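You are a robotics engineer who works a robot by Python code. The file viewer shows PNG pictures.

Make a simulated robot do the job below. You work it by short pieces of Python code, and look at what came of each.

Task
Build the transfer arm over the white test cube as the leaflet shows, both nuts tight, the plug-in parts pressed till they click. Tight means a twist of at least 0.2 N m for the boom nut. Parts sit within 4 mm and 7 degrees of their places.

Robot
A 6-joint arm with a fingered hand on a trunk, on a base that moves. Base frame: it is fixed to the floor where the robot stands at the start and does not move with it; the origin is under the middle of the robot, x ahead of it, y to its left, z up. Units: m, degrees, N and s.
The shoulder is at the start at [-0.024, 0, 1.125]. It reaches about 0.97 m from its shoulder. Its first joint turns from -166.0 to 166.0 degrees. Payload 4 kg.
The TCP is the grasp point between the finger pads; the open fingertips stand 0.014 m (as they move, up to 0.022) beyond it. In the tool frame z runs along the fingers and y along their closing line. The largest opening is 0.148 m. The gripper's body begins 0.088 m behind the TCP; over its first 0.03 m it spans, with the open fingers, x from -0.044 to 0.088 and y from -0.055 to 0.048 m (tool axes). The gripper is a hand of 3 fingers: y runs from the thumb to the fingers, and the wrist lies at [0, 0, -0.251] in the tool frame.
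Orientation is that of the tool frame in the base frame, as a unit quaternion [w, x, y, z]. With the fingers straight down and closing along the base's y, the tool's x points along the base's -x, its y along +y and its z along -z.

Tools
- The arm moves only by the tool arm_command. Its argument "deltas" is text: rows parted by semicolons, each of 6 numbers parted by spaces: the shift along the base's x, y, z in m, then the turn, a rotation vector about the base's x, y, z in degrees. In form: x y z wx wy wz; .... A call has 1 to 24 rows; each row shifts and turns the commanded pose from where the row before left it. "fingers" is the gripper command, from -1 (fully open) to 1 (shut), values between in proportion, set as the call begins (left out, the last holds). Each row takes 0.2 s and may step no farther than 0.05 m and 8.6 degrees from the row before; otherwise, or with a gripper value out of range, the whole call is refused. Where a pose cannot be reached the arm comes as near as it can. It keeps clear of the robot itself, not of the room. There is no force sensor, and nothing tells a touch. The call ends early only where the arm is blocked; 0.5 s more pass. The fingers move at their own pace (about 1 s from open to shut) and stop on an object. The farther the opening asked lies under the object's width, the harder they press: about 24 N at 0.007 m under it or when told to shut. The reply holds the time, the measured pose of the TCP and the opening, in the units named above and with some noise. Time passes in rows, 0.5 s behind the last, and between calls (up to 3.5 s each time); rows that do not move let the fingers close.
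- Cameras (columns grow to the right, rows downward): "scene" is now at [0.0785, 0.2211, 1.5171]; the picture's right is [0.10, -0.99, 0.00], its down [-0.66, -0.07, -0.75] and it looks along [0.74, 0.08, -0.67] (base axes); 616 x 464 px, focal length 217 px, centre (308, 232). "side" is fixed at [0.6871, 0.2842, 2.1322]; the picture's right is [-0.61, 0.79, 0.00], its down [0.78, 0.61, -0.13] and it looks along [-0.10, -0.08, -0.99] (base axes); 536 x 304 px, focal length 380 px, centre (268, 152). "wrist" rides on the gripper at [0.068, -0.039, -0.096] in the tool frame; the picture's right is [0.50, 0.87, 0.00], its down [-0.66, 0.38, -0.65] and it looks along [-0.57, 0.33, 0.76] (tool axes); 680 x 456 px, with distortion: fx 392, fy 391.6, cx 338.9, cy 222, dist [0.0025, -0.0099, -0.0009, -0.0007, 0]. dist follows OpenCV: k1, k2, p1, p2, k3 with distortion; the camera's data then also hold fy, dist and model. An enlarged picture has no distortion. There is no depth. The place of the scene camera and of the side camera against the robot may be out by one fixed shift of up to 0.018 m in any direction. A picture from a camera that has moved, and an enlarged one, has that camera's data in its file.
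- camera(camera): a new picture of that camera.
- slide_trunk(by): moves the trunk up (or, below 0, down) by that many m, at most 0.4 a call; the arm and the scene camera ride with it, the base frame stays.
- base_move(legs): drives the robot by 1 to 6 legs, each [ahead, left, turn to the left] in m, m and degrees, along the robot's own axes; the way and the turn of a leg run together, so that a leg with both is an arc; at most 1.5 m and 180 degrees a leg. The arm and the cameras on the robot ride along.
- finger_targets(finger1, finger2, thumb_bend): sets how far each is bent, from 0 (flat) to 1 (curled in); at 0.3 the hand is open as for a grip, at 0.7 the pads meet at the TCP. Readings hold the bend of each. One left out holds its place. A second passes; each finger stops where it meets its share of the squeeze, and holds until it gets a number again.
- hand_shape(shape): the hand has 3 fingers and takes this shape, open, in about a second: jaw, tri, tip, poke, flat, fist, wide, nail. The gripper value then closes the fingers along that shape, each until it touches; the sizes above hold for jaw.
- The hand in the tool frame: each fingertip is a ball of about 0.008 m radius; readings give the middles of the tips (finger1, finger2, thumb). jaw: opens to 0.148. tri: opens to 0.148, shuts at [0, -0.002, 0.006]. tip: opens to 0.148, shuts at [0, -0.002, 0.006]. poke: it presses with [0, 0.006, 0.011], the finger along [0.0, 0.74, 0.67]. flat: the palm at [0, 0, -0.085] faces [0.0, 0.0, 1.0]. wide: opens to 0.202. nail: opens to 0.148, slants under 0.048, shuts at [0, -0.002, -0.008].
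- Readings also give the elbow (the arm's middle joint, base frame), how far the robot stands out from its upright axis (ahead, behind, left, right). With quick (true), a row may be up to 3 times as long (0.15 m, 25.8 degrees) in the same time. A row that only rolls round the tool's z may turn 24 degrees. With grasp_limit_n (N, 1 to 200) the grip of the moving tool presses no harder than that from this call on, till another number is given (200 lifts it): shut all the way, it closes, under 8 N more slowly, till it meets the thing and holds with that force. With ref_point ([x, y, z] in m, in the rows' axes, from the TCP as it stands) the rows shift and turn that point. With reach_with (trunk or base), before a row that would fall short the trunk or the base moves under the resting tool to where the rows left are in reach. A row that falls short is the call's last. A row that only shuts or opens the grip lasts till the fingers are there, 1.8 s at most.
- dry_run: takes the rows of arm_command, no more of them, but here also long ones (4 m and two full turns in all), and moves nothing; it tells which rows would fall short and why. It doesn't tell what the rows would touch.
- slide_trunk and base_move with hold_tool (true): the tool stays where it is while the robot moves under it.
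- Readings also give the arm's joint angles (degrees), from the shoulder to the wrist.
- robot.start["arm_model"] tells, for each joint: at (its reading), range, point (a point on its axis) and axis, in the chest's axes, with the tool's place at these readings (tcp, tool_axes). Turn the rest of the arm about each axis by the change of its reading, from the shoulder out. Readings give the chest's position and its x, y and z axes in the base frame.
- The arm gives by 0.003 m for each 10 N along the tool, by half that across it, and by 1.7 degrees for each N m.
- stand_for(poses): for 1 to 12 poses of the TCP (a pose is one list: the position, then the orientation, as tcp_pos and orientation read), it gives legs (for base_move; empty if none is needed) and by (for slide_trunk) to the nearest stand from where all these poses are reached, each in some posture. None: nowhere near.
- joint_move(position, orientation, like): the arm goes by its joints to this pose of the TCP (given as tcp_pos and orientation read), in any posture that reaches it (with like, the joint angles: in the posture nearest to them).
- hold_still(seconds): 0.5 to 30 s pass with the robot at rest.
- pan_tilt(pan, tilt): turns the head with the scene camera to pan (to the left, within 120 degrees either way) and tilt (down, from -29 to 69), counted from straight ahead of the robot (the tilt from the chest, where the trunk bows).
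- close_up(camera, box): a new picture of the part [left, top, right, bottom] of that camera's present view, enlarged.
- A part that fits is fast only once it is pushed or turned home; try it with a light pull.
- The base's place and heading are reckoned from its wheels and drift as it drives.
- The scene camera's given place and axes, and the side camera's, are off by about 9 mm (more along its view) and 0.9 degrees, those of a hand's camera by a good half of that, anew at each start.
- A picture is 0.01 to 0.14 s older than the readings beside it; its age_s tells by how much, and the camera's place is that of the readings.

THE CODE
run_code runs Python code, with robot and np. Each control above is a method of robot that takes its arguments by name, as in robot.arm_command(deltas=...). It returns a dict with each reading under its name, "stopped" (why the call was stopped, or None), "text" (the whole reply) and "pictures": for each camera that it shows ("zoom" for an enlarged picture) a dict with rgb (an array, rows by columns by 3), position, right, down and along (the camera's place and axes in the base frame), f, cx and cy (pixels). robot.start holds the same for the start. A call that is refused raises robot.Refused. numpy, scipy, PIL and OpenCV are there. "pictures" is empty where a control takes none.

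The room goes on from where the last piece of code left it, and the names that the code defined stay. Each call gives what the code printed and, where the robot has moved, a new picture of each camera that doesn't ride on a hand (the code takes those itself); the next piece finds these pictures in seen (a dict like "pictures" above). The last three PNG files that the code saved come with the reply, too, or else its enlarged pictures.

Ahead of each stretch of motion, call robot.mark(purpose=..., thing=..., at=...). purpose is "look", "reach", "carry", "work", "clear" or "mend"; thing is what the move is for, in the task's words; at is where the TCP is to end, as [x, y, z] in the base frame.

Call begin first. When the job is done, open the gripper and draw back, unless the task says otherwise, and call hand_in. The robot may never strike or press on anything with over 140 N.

Request:
begin()

```text
The code runs in /workdir/runs/start0.
clock: 0.0
tcp_pos: [0.0333, 0.3436, 1.0419]
orientation: [-0.001, -0.001, 1.0, 0.001]
width: 0.1476
shape: jaw
bend: [0.3, 0.3, 0.3]
fingertips: [[0.0703, 0.04, 0.0056], [-0.0703, 0.0411, 0.0052], [-0.0001, -0.0824, 0.0055]]
joint angles: [-84.3, 3.3, 0.0, 127.6, -10.0, 48.8, 0.9]
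elbow: [0.0307, 0.0603, 1.4937]
trunk travel left (down, up): [-0.275, 0.042]
robot x, y, heading: [-0.0013, -0.0001, 0.0]
stands out: [0.26, 0.278, 0.397, 0.26]
chest position: [-0.0551, 0.0005, 1.1291]
chest axes: [[0.9912, 0.0, -0.1322], [0.0, 1.0, 0.0], [0.1322, 0.0, 0.9912]]
head pan, tilt: [6.0, 41.8]
at 0 s; pictures: scene, side
```

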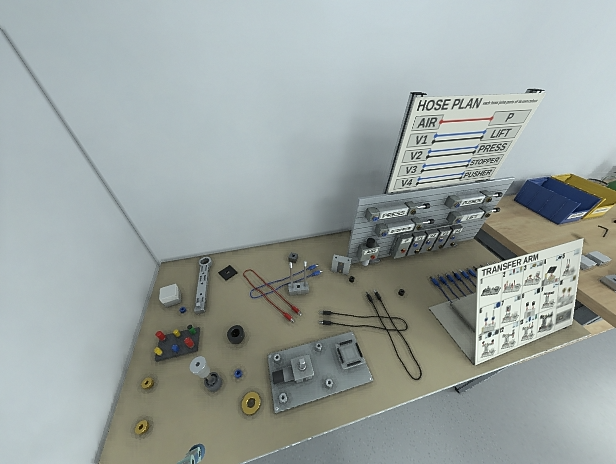

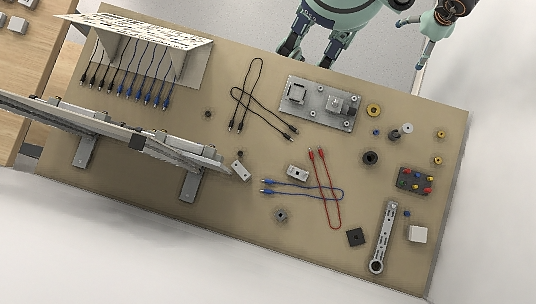

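```python
from PIL import Image
print(robot.start.keys())
print(robot.start['arm_model'])
def save(p,name):
    Image.fromarray(p['rgb']).save(name)
r=robot.close_up(camera='scene',box=[470,232,590,368])
print(r['text'])
p=r['pictures']['zoom']; print(p['rgb'].shape,{k:v for k,v in p.items() if k!='rgb'})
save(p,'leaf.png')
```

```text
dict_keys(['stopped', 'text', 'clock', 'tcp_pos', 'orientation', 'width', 'shape', 'bend', 'fingertips', 'joint angles', 'elbow', 'trunk travel left (down, up)', 'robot x, y, heading', 'stands out', 'chest position', 'chest axes', 'head pan, tilt', 'pictures', 'arm_model'])
{'at': [-84.34, 3.3, 0.0, 127.56, -10.04, 48.83, 0.91], 'range': [[-164.0, 164.0], [-84.0, 118.0], [0.0, 0.0], [2.0, 147.0], [-164.0, 164.0], [-115.0, 115.0], [-172.0, 172.0]], 'point': [[0.03, 0.0, -0.1675], [0.03, 0.0, 0.0], [0.0306, 0.0064, 0.1121], [0.0359, 0.0592, 0.3716], [0.0466, 0.1672, 0.328], [0.0641, 0.3441, 0.1742], [0.0733, 0.3441, 0.1048]], 'axis': [[0.0, 0.0, -1.0], [-0.9951, 0.0986, 0.0], [0.0, 0.0, 0.0], [-0.9951, 0.0986, 0.0], [0.0745, 0.7525, -0.6543], [-0.9911, -0.0164, -0.1318], [0.1318, -0.0002, -0.9913]], 'slides': [False, False, False, False, False, False, False], 'tcp': [0.0971, 0.344, -0.0743], 'tool_axes': [[-0.9913, -0.0005, -0.1318], [-0.0005, 1.0, -0.0002], [0.1318, -0.0002, -0.9913]]}
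3.41 times; it has an f, cx and cy of its own
(464, 616, 3) {'position': array([0.0785, 0.2211, 1.5171]), 'right': array([ 0.1049, -0.9945,  0.    ]), 'down': array([-0.6628, -0.0699, -0.7456]), 'along': array([ 0.7415,  0.0782, -0.6664]), 'f': 741.2, 'cx': -434.8, 'cy': 0.0, 'age_s': 0.028}
at 0 s; pictures: leaf.png
```

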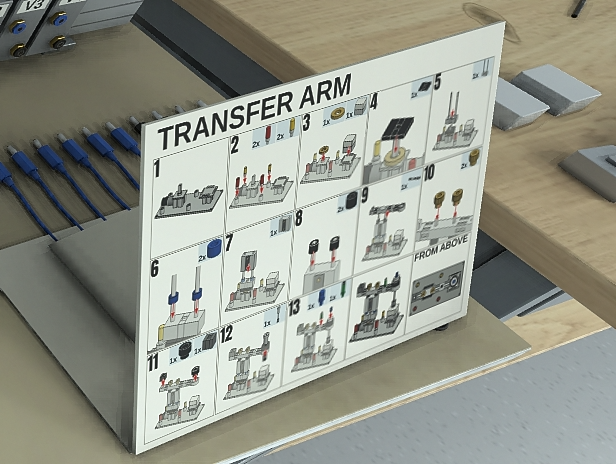

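```python
import cv2
def zoom(cam,box,name=None,scale=1):
    r=robot.close_up(camera=cam,box=box)
    p=r['pictures']['zoom']
    if name:
        im=Image.fromarray(p['rgb'])
        if scale!=1: im=im.resize((int(im.width*scale),int(im.height*scale)),Image.LANCZOS)
        im.save(name)
    return p
a=zoom('scene',[474,250,554,310],'a.png',2)
b=zoom('scene',[474,300,554,360],'b.png',2)
c=zoom('scene',[520,240,600,300],'c.png',2)
print(a['f'])
```

```text
1672.9
at 0 s; pictures: a.png, b.png, c.png
```

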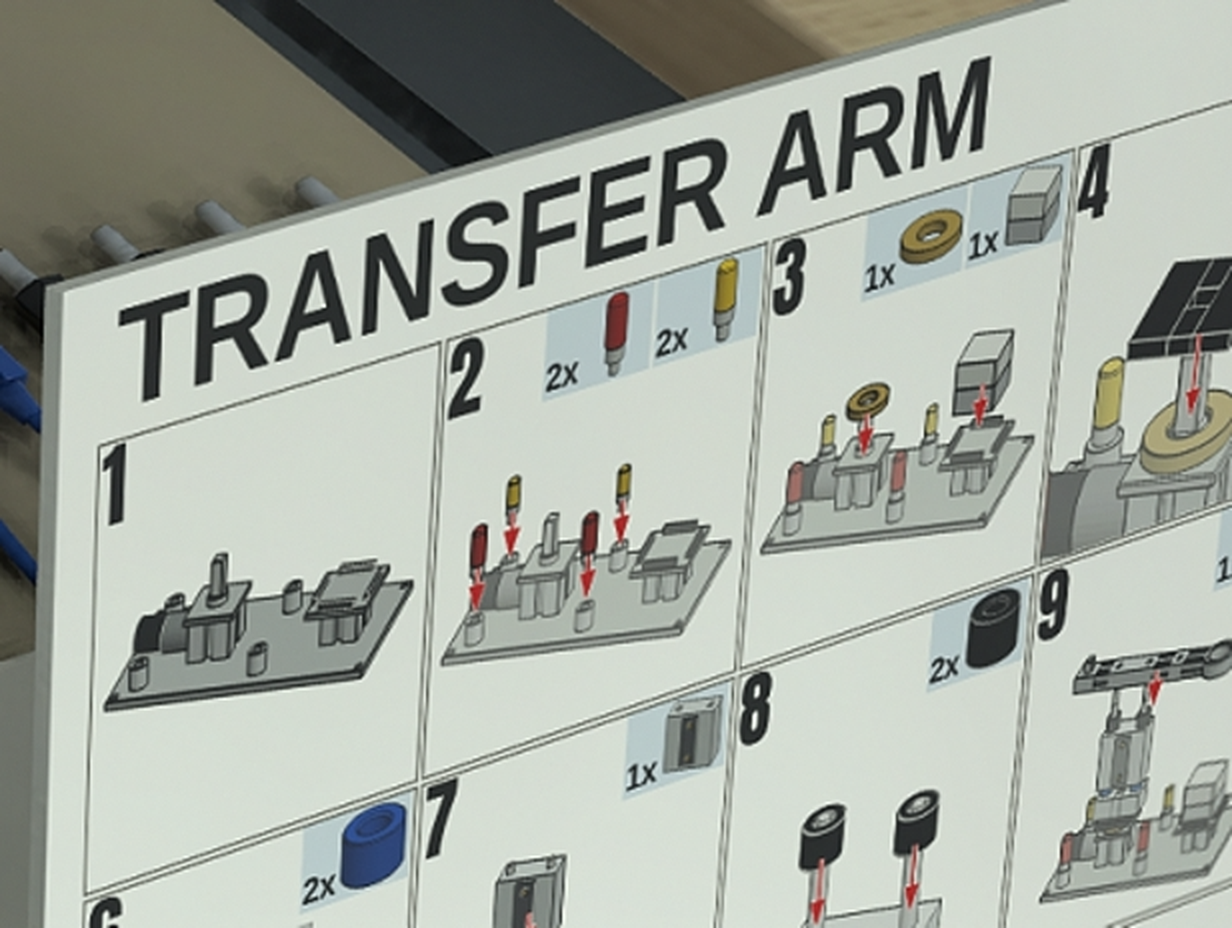

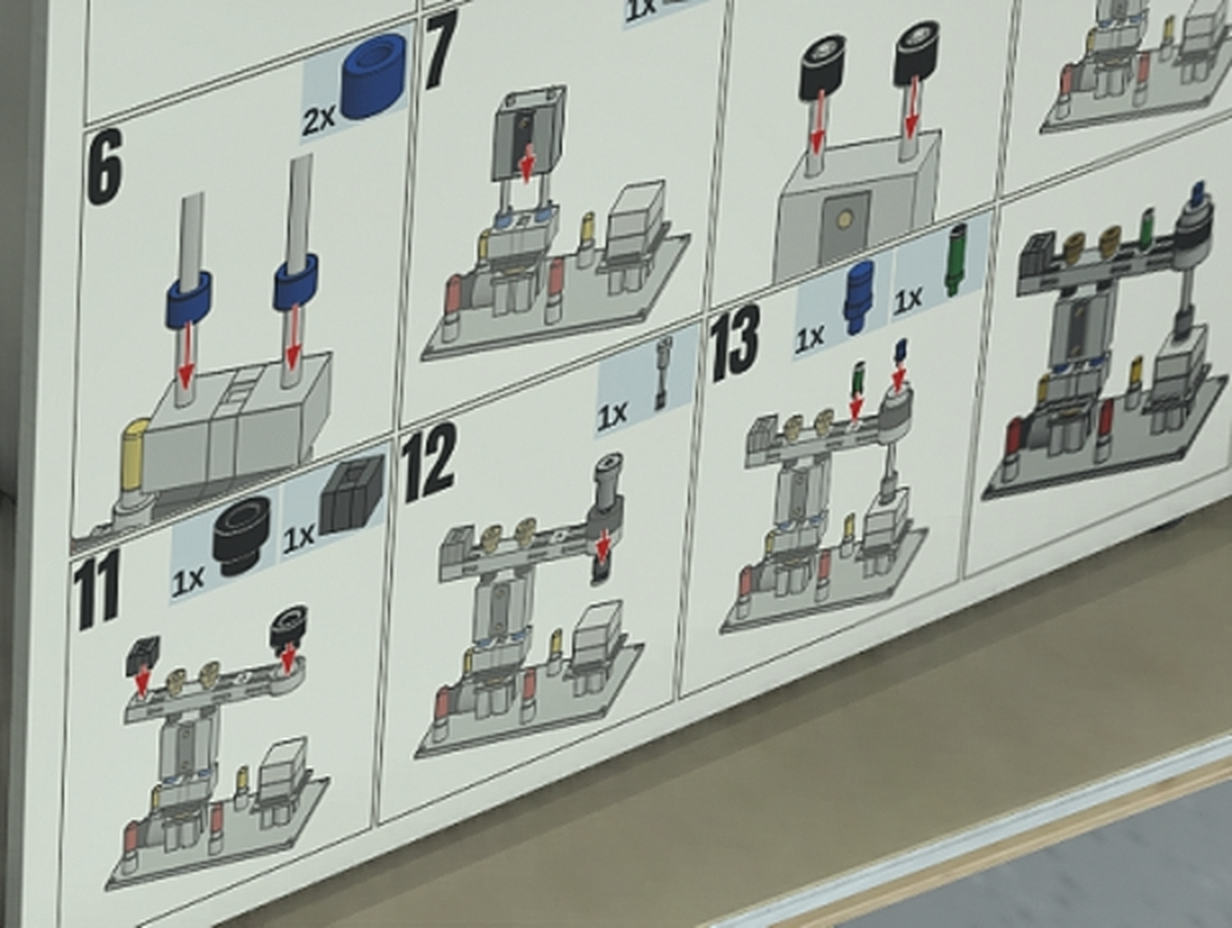

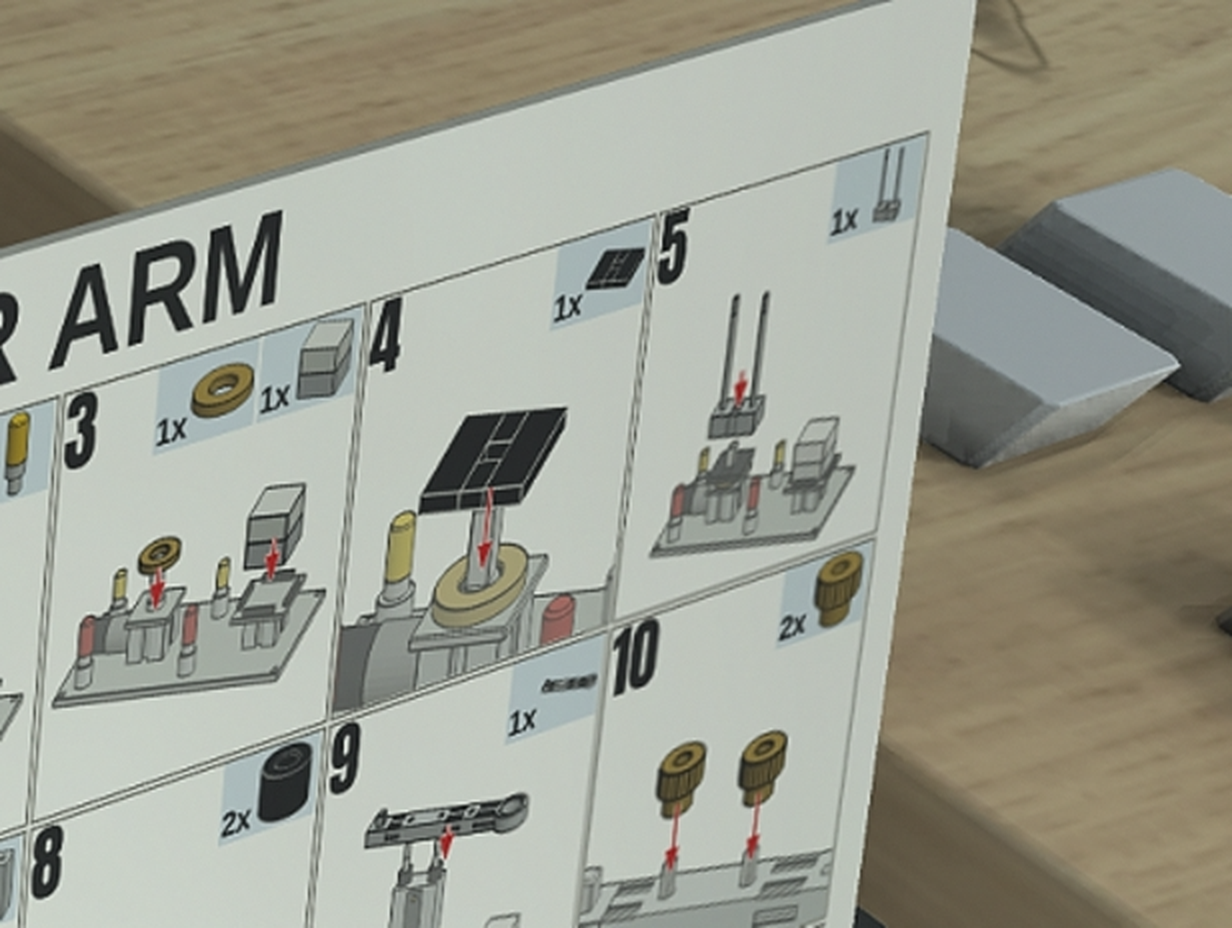

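```python
a=zoom('scene',[520,285,600,345],'a.png',2)
b=zoom('scene',[120,240,320,390],'b.png',2)
c=zoom('side',[260,60,480,290],'c.png',2)
print(a['f'],c['rgb'].shape)
```

```text
1672.9 (304, 536, 3)
at 0 s; pictures: a.png, b.png, c.png
```

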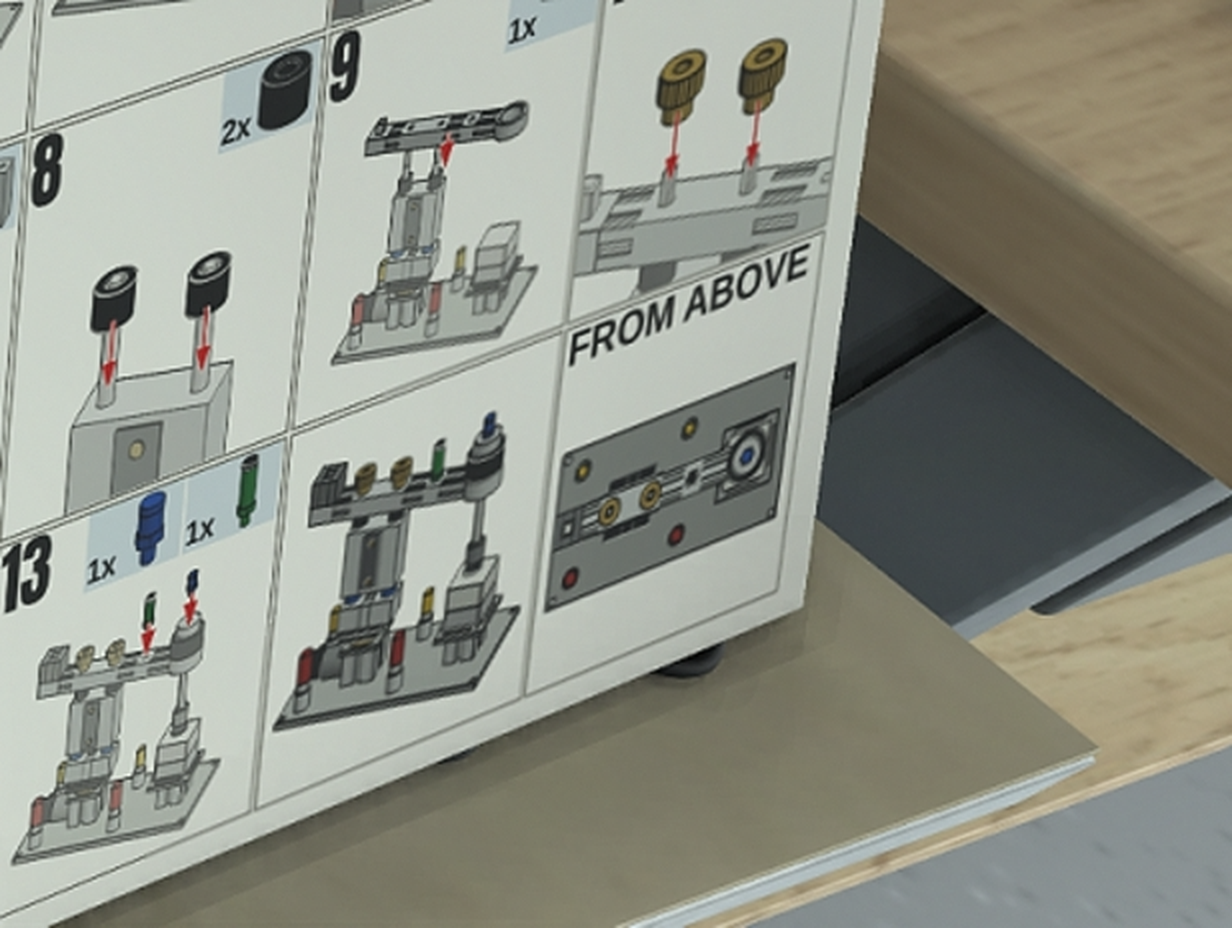

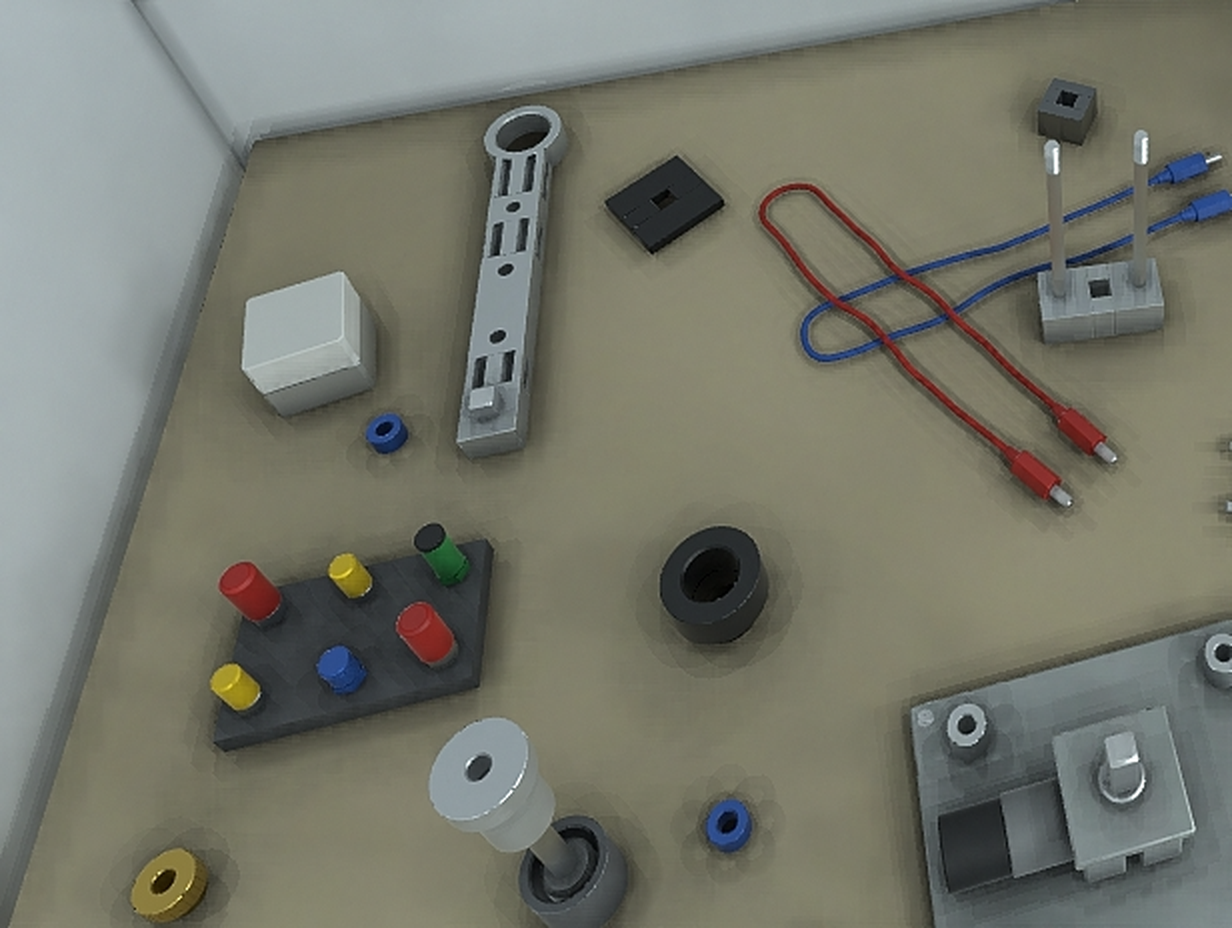

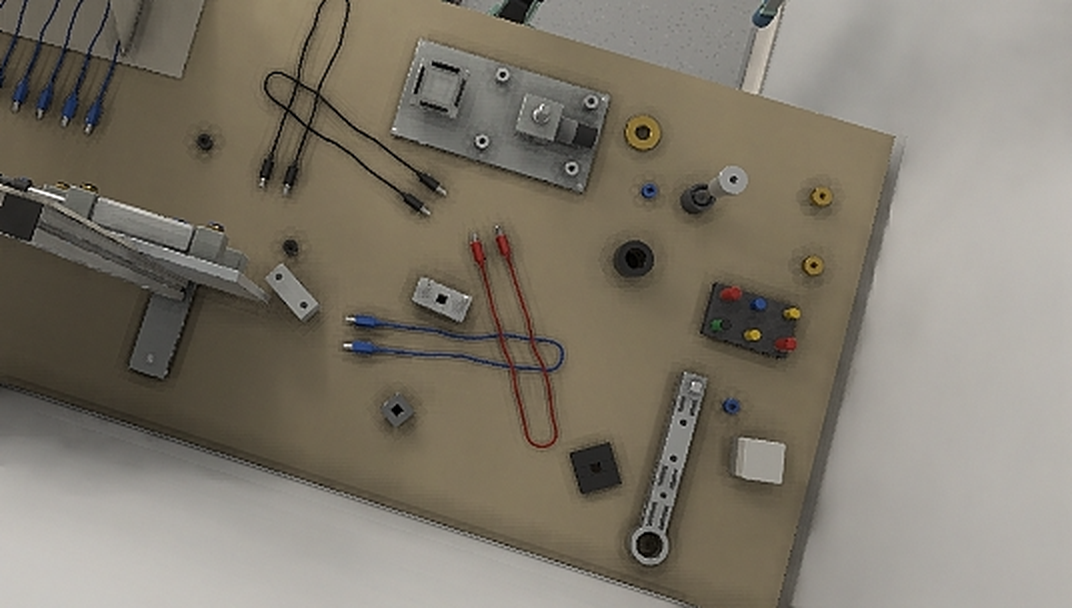

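```python
a=zoom('scene',[262,325,382,415],'a.png',2)
b=zoom('scene',[125,350,275,463],'b.png',2)
c=zoom('scene',[275,235,415,340],'c.png',2)
```

```text
at 0 s; pictures: a.png, b.png, c.png
```

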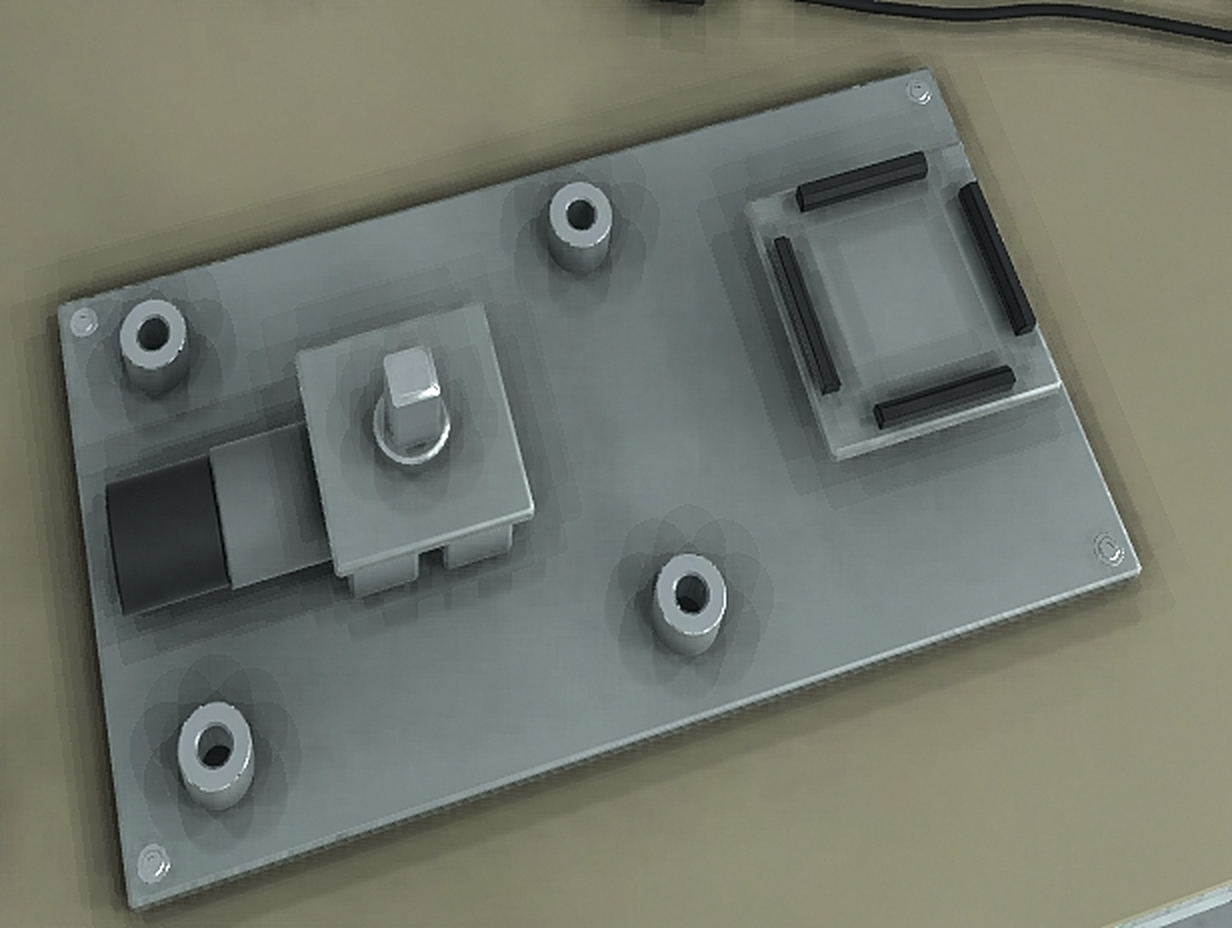

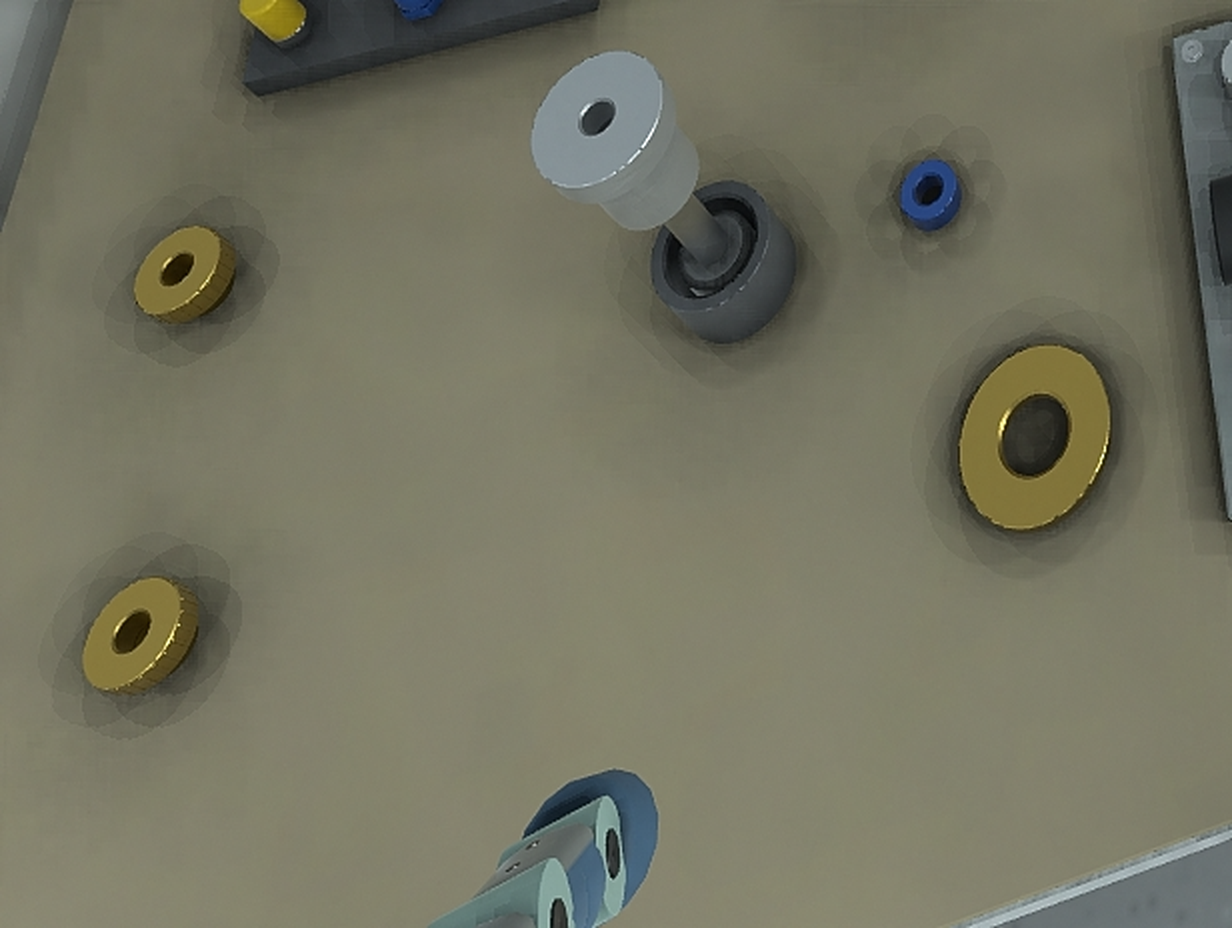

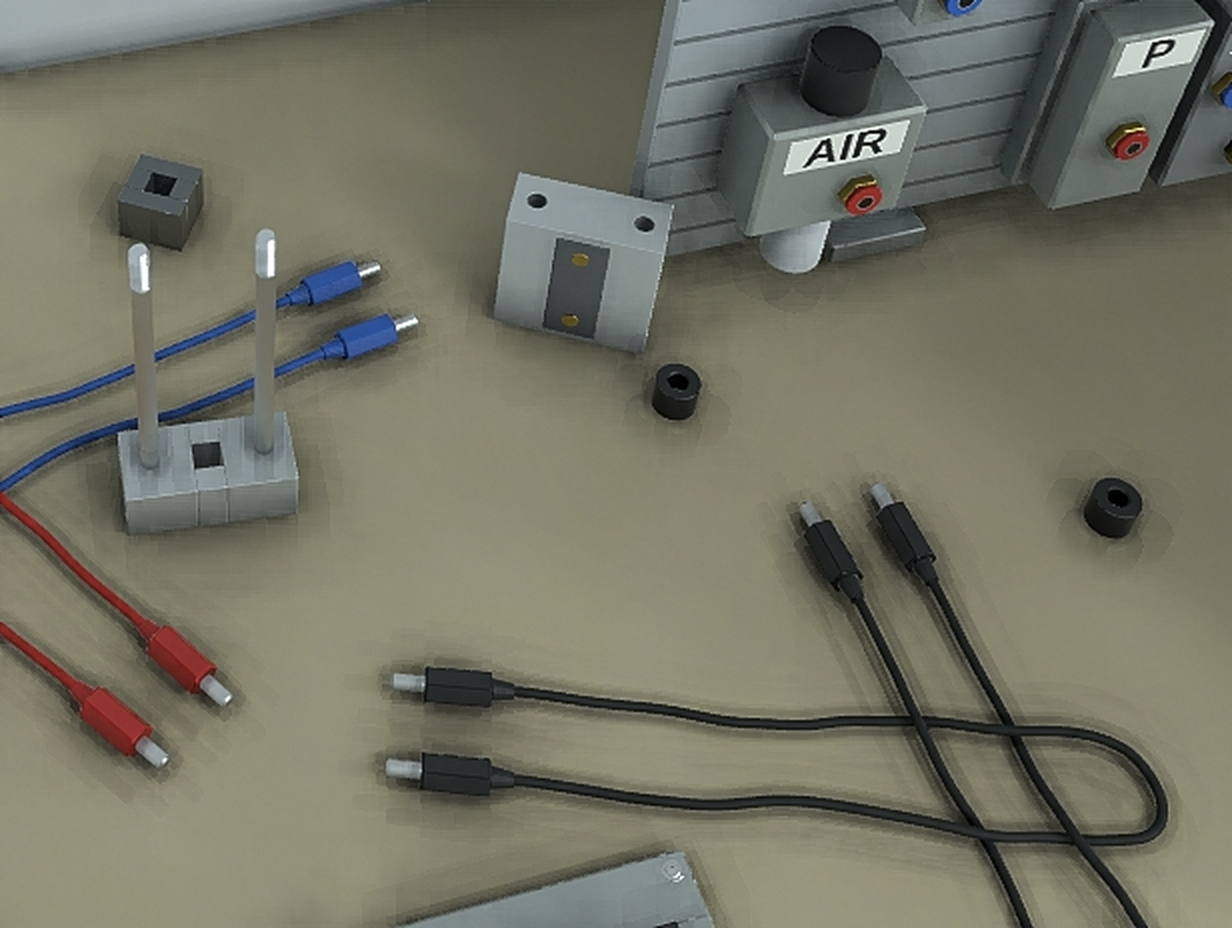

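```python
Z={}
Z['s_rack']=zoom('scene',[140,315,220,375],'a.png',2)
Z['s_boom']=zoom('scene',[150,250,250,325],'b.png',2)
r=robot.camera(camera='wrist'); print(r['text']); w=r['pictures']['wrist']; save(w,'c.png'); print({k:v for k,v in w.items() if k!='rgb'})
```

```text
taken
{'position': array([-0.0367,  0.3048,  1.139 ]), 'right': array([-5.009e-01,  8.655e-01,  7.000e-04]), 'down': array([0.656 , 0.3791, 0.6527]), 'along': array([ 0.5646,  0.3274, -0.7576]), 'f': 392.0, 'cx': 338.9, 'cy': 222.0, 'fy': 391.6, 'dist': array([ 0.0025, -0.0099, -0.0009, -0.0007,  0.    ]), 'model': 'radial', 'age_s': 0.034}
at 0 s; pictures: a.png, b.png, c.png
```

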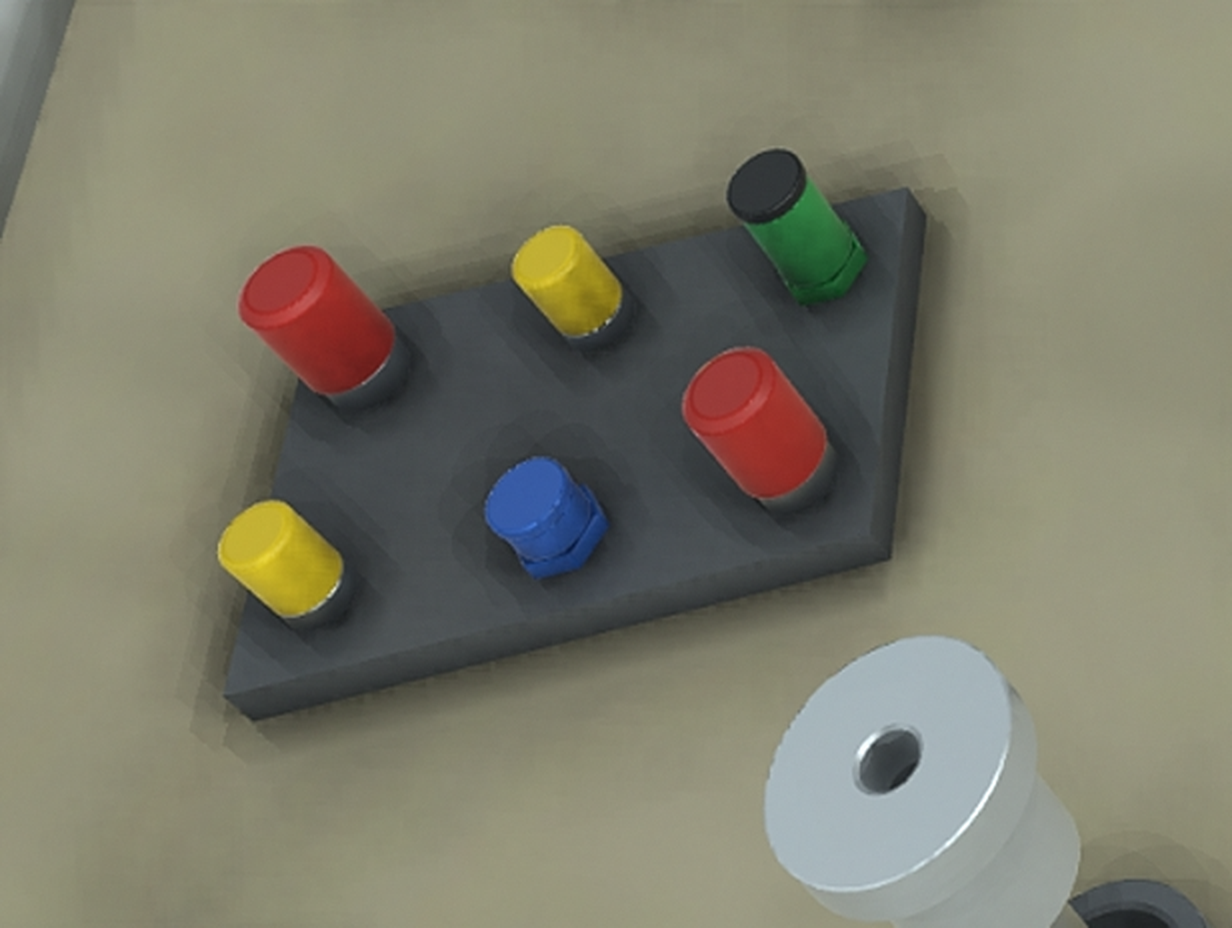

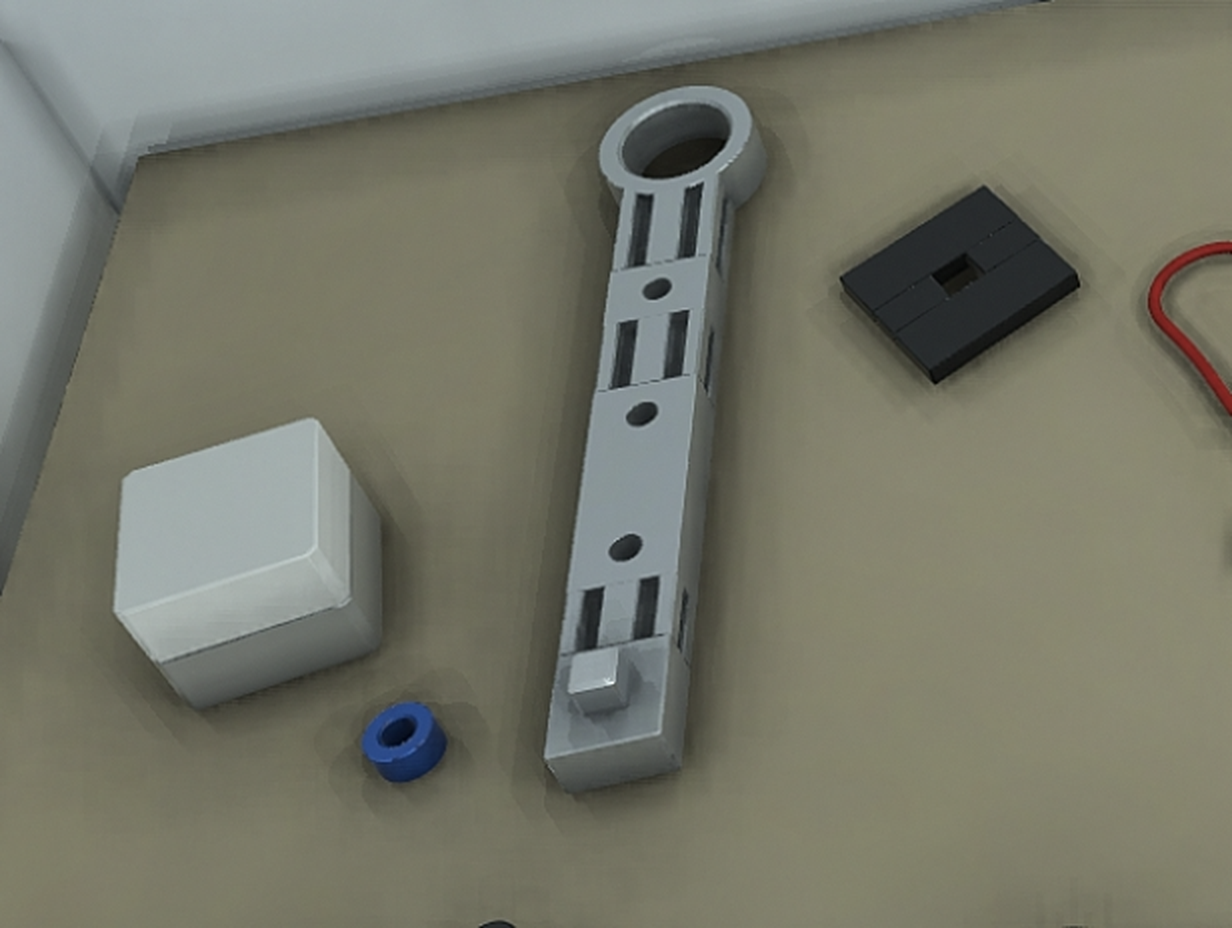

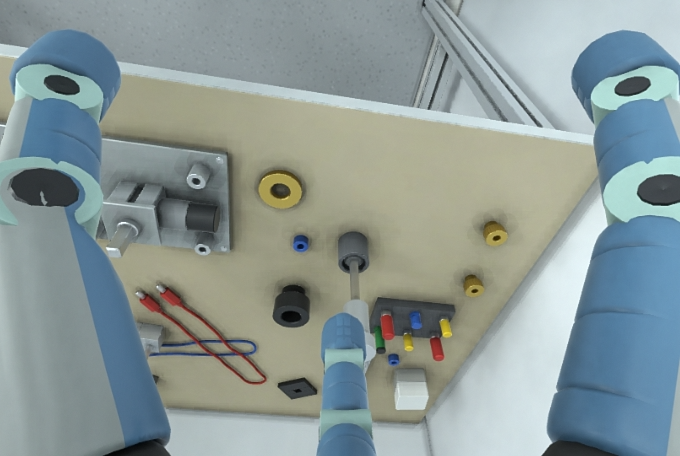

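```python
Z['d_base']=zoom('side',[270,68,380,138],'a.png',2.5)
Z['d_mid']=zoom('side',[350,95,460,175],'b.png',2.5)
Z['d_rack']=zoom('side',[345,155,455,225],'c.png',2.5)
for k in ['d_base','d_mid','d_rack']: print({kk:v for kk,v in Z[k].items() if kk!='rgb'})
```

```text
{'position': array([0.6871, 0.2842, 2.1322]), 'right': array([-0.6136,  0.7896,  0.    ]), 'down': array([ 0.7834,  0.6087, -0.1256]), 'along': array([-0.0992, -0.0771, -0.9921]), 'f': 1648.3, 'cx': 20.5, 'cy': 364.8, 'age_s': 0.033}
{'position': array([0.6871, 0.2842, 2.1322]), 'right': array([-0.6136,  0.7896,  0.    ]), 'down': array([ 0.7834,  0.6087, -0.1256]), 'along': array([-0.0992, -0.0771, -0.9921]), 'f': 1442.2, 'cx': -252.6, 'cy': 216.6, 'age_s': 0.033}
{'position': array([0.6871, 0.2842, 2.1322]), 'right': array([-0.6136,  0.7896,  0.    ]), 'down': array([ 0.7834,  0.6087, -0.1256]), 'along': array([-0.0992, -0.0771, -0.9921]), 'f': 1648.3, 'cx': -305.3, 'cy': -13.0, 'age_s': 0.033}
at 0 s; pictures: a.png, b.png, c.png
```

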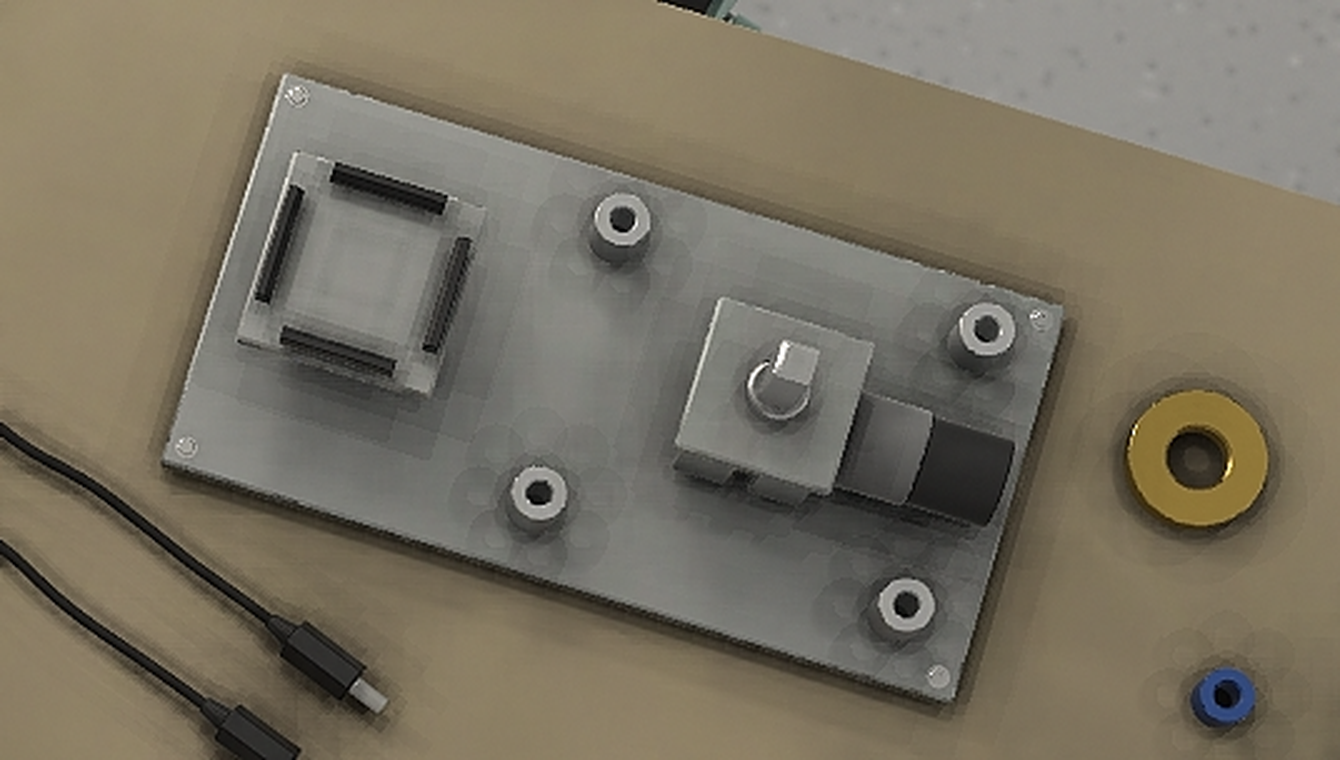

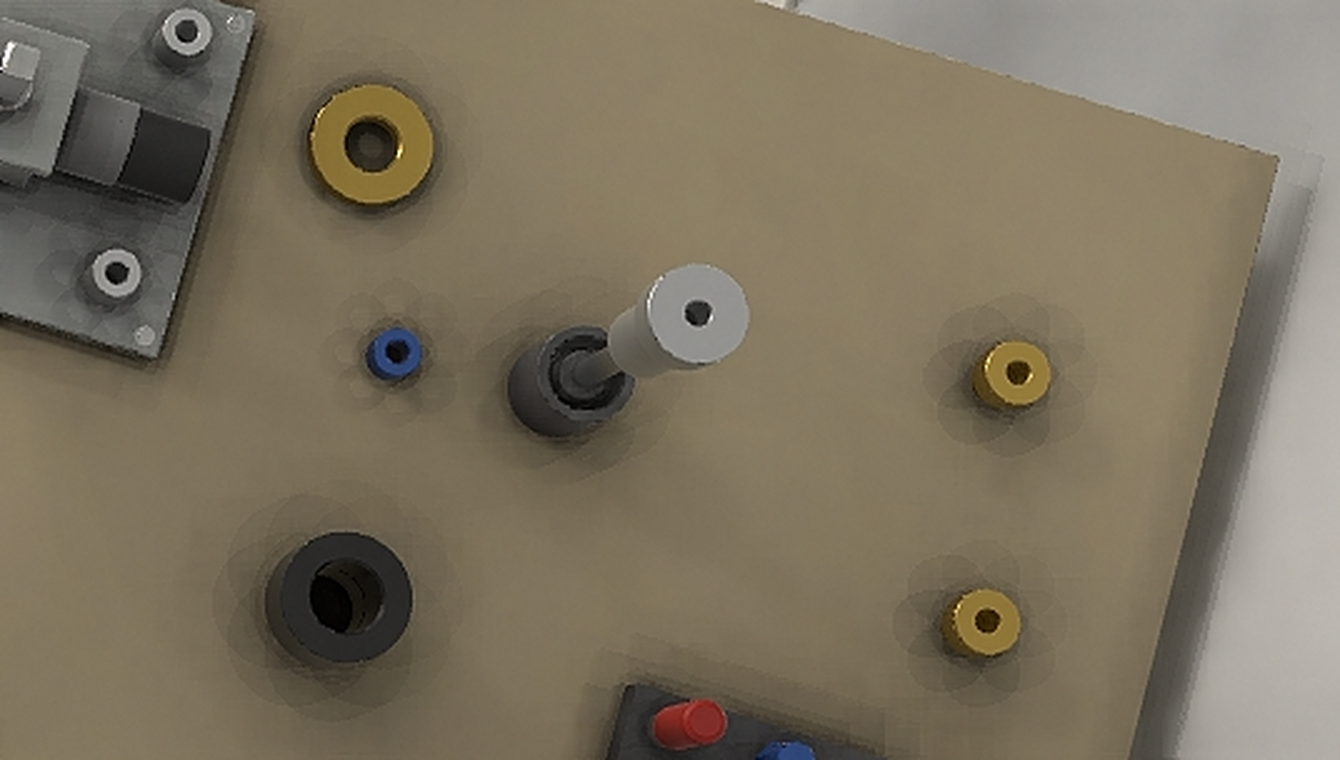

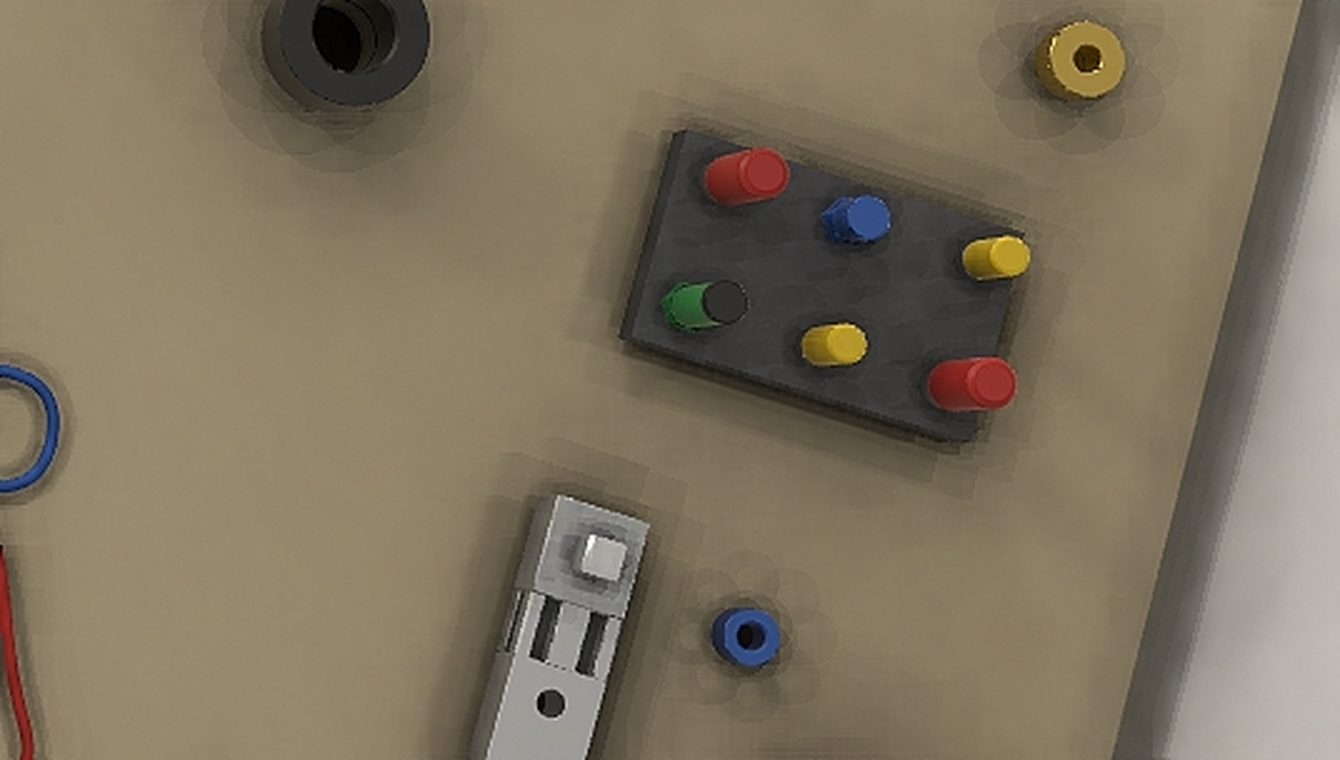

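```python
Z['d_boom']=zoom('side',[320,205,450,285],'a.png',2.5)
Z['d_far']=zoom('side',[190,105,360,230],'b.png',2.5)
Z['w0_a']=zoom('wrist',[95,130,335,290],'c.png',2)
for k in ['d_boom','d_far','w0_a']: print({kk:v for kk,v in Z[k].items() if kk!='rgb'})
```

```text
{'position': array([0.6871, 0.2842, 2.1322]), 'right': array([-0.6136,  0.7896,  0.    ]), 'down': array([ 0.7834,  0.6087, -0.1256]), 'along': array([-0.0992, -0.0771, -0.9921]), 'f': 1442.2, 'cx': -176.6, 'cy': -201.4, 'age_s': 0.033}
{'position': array([0.6871, 0.2842, 2.1322]), 'right': array([-0.6136,  0.7896,  0.    ]), 'down': array([ 0.7834,  0.6087, -0.1256]), 'along': array([-0.0992, -0.0771, -0.9921]), 'f': 923.0, 'cx': 251.0, 'cy': 114.3, 'age_s': 0.033}
{'position': array([-0.0367,  0.3048,  1.139 ]), 'right': array([-5.009e-01,  8.655e-01,  7.000e-04]), 'down': array([0.656 , 0.3791, 0.6527]), 'along': array([ 0.5646,  0.3274, -0.7576]), 'f': 1111.1, 'cx': 690.9, 'cy': 261.4, 'age_s': 0.034}
at 0 s; pictures: a.png, b.png, c.png
```

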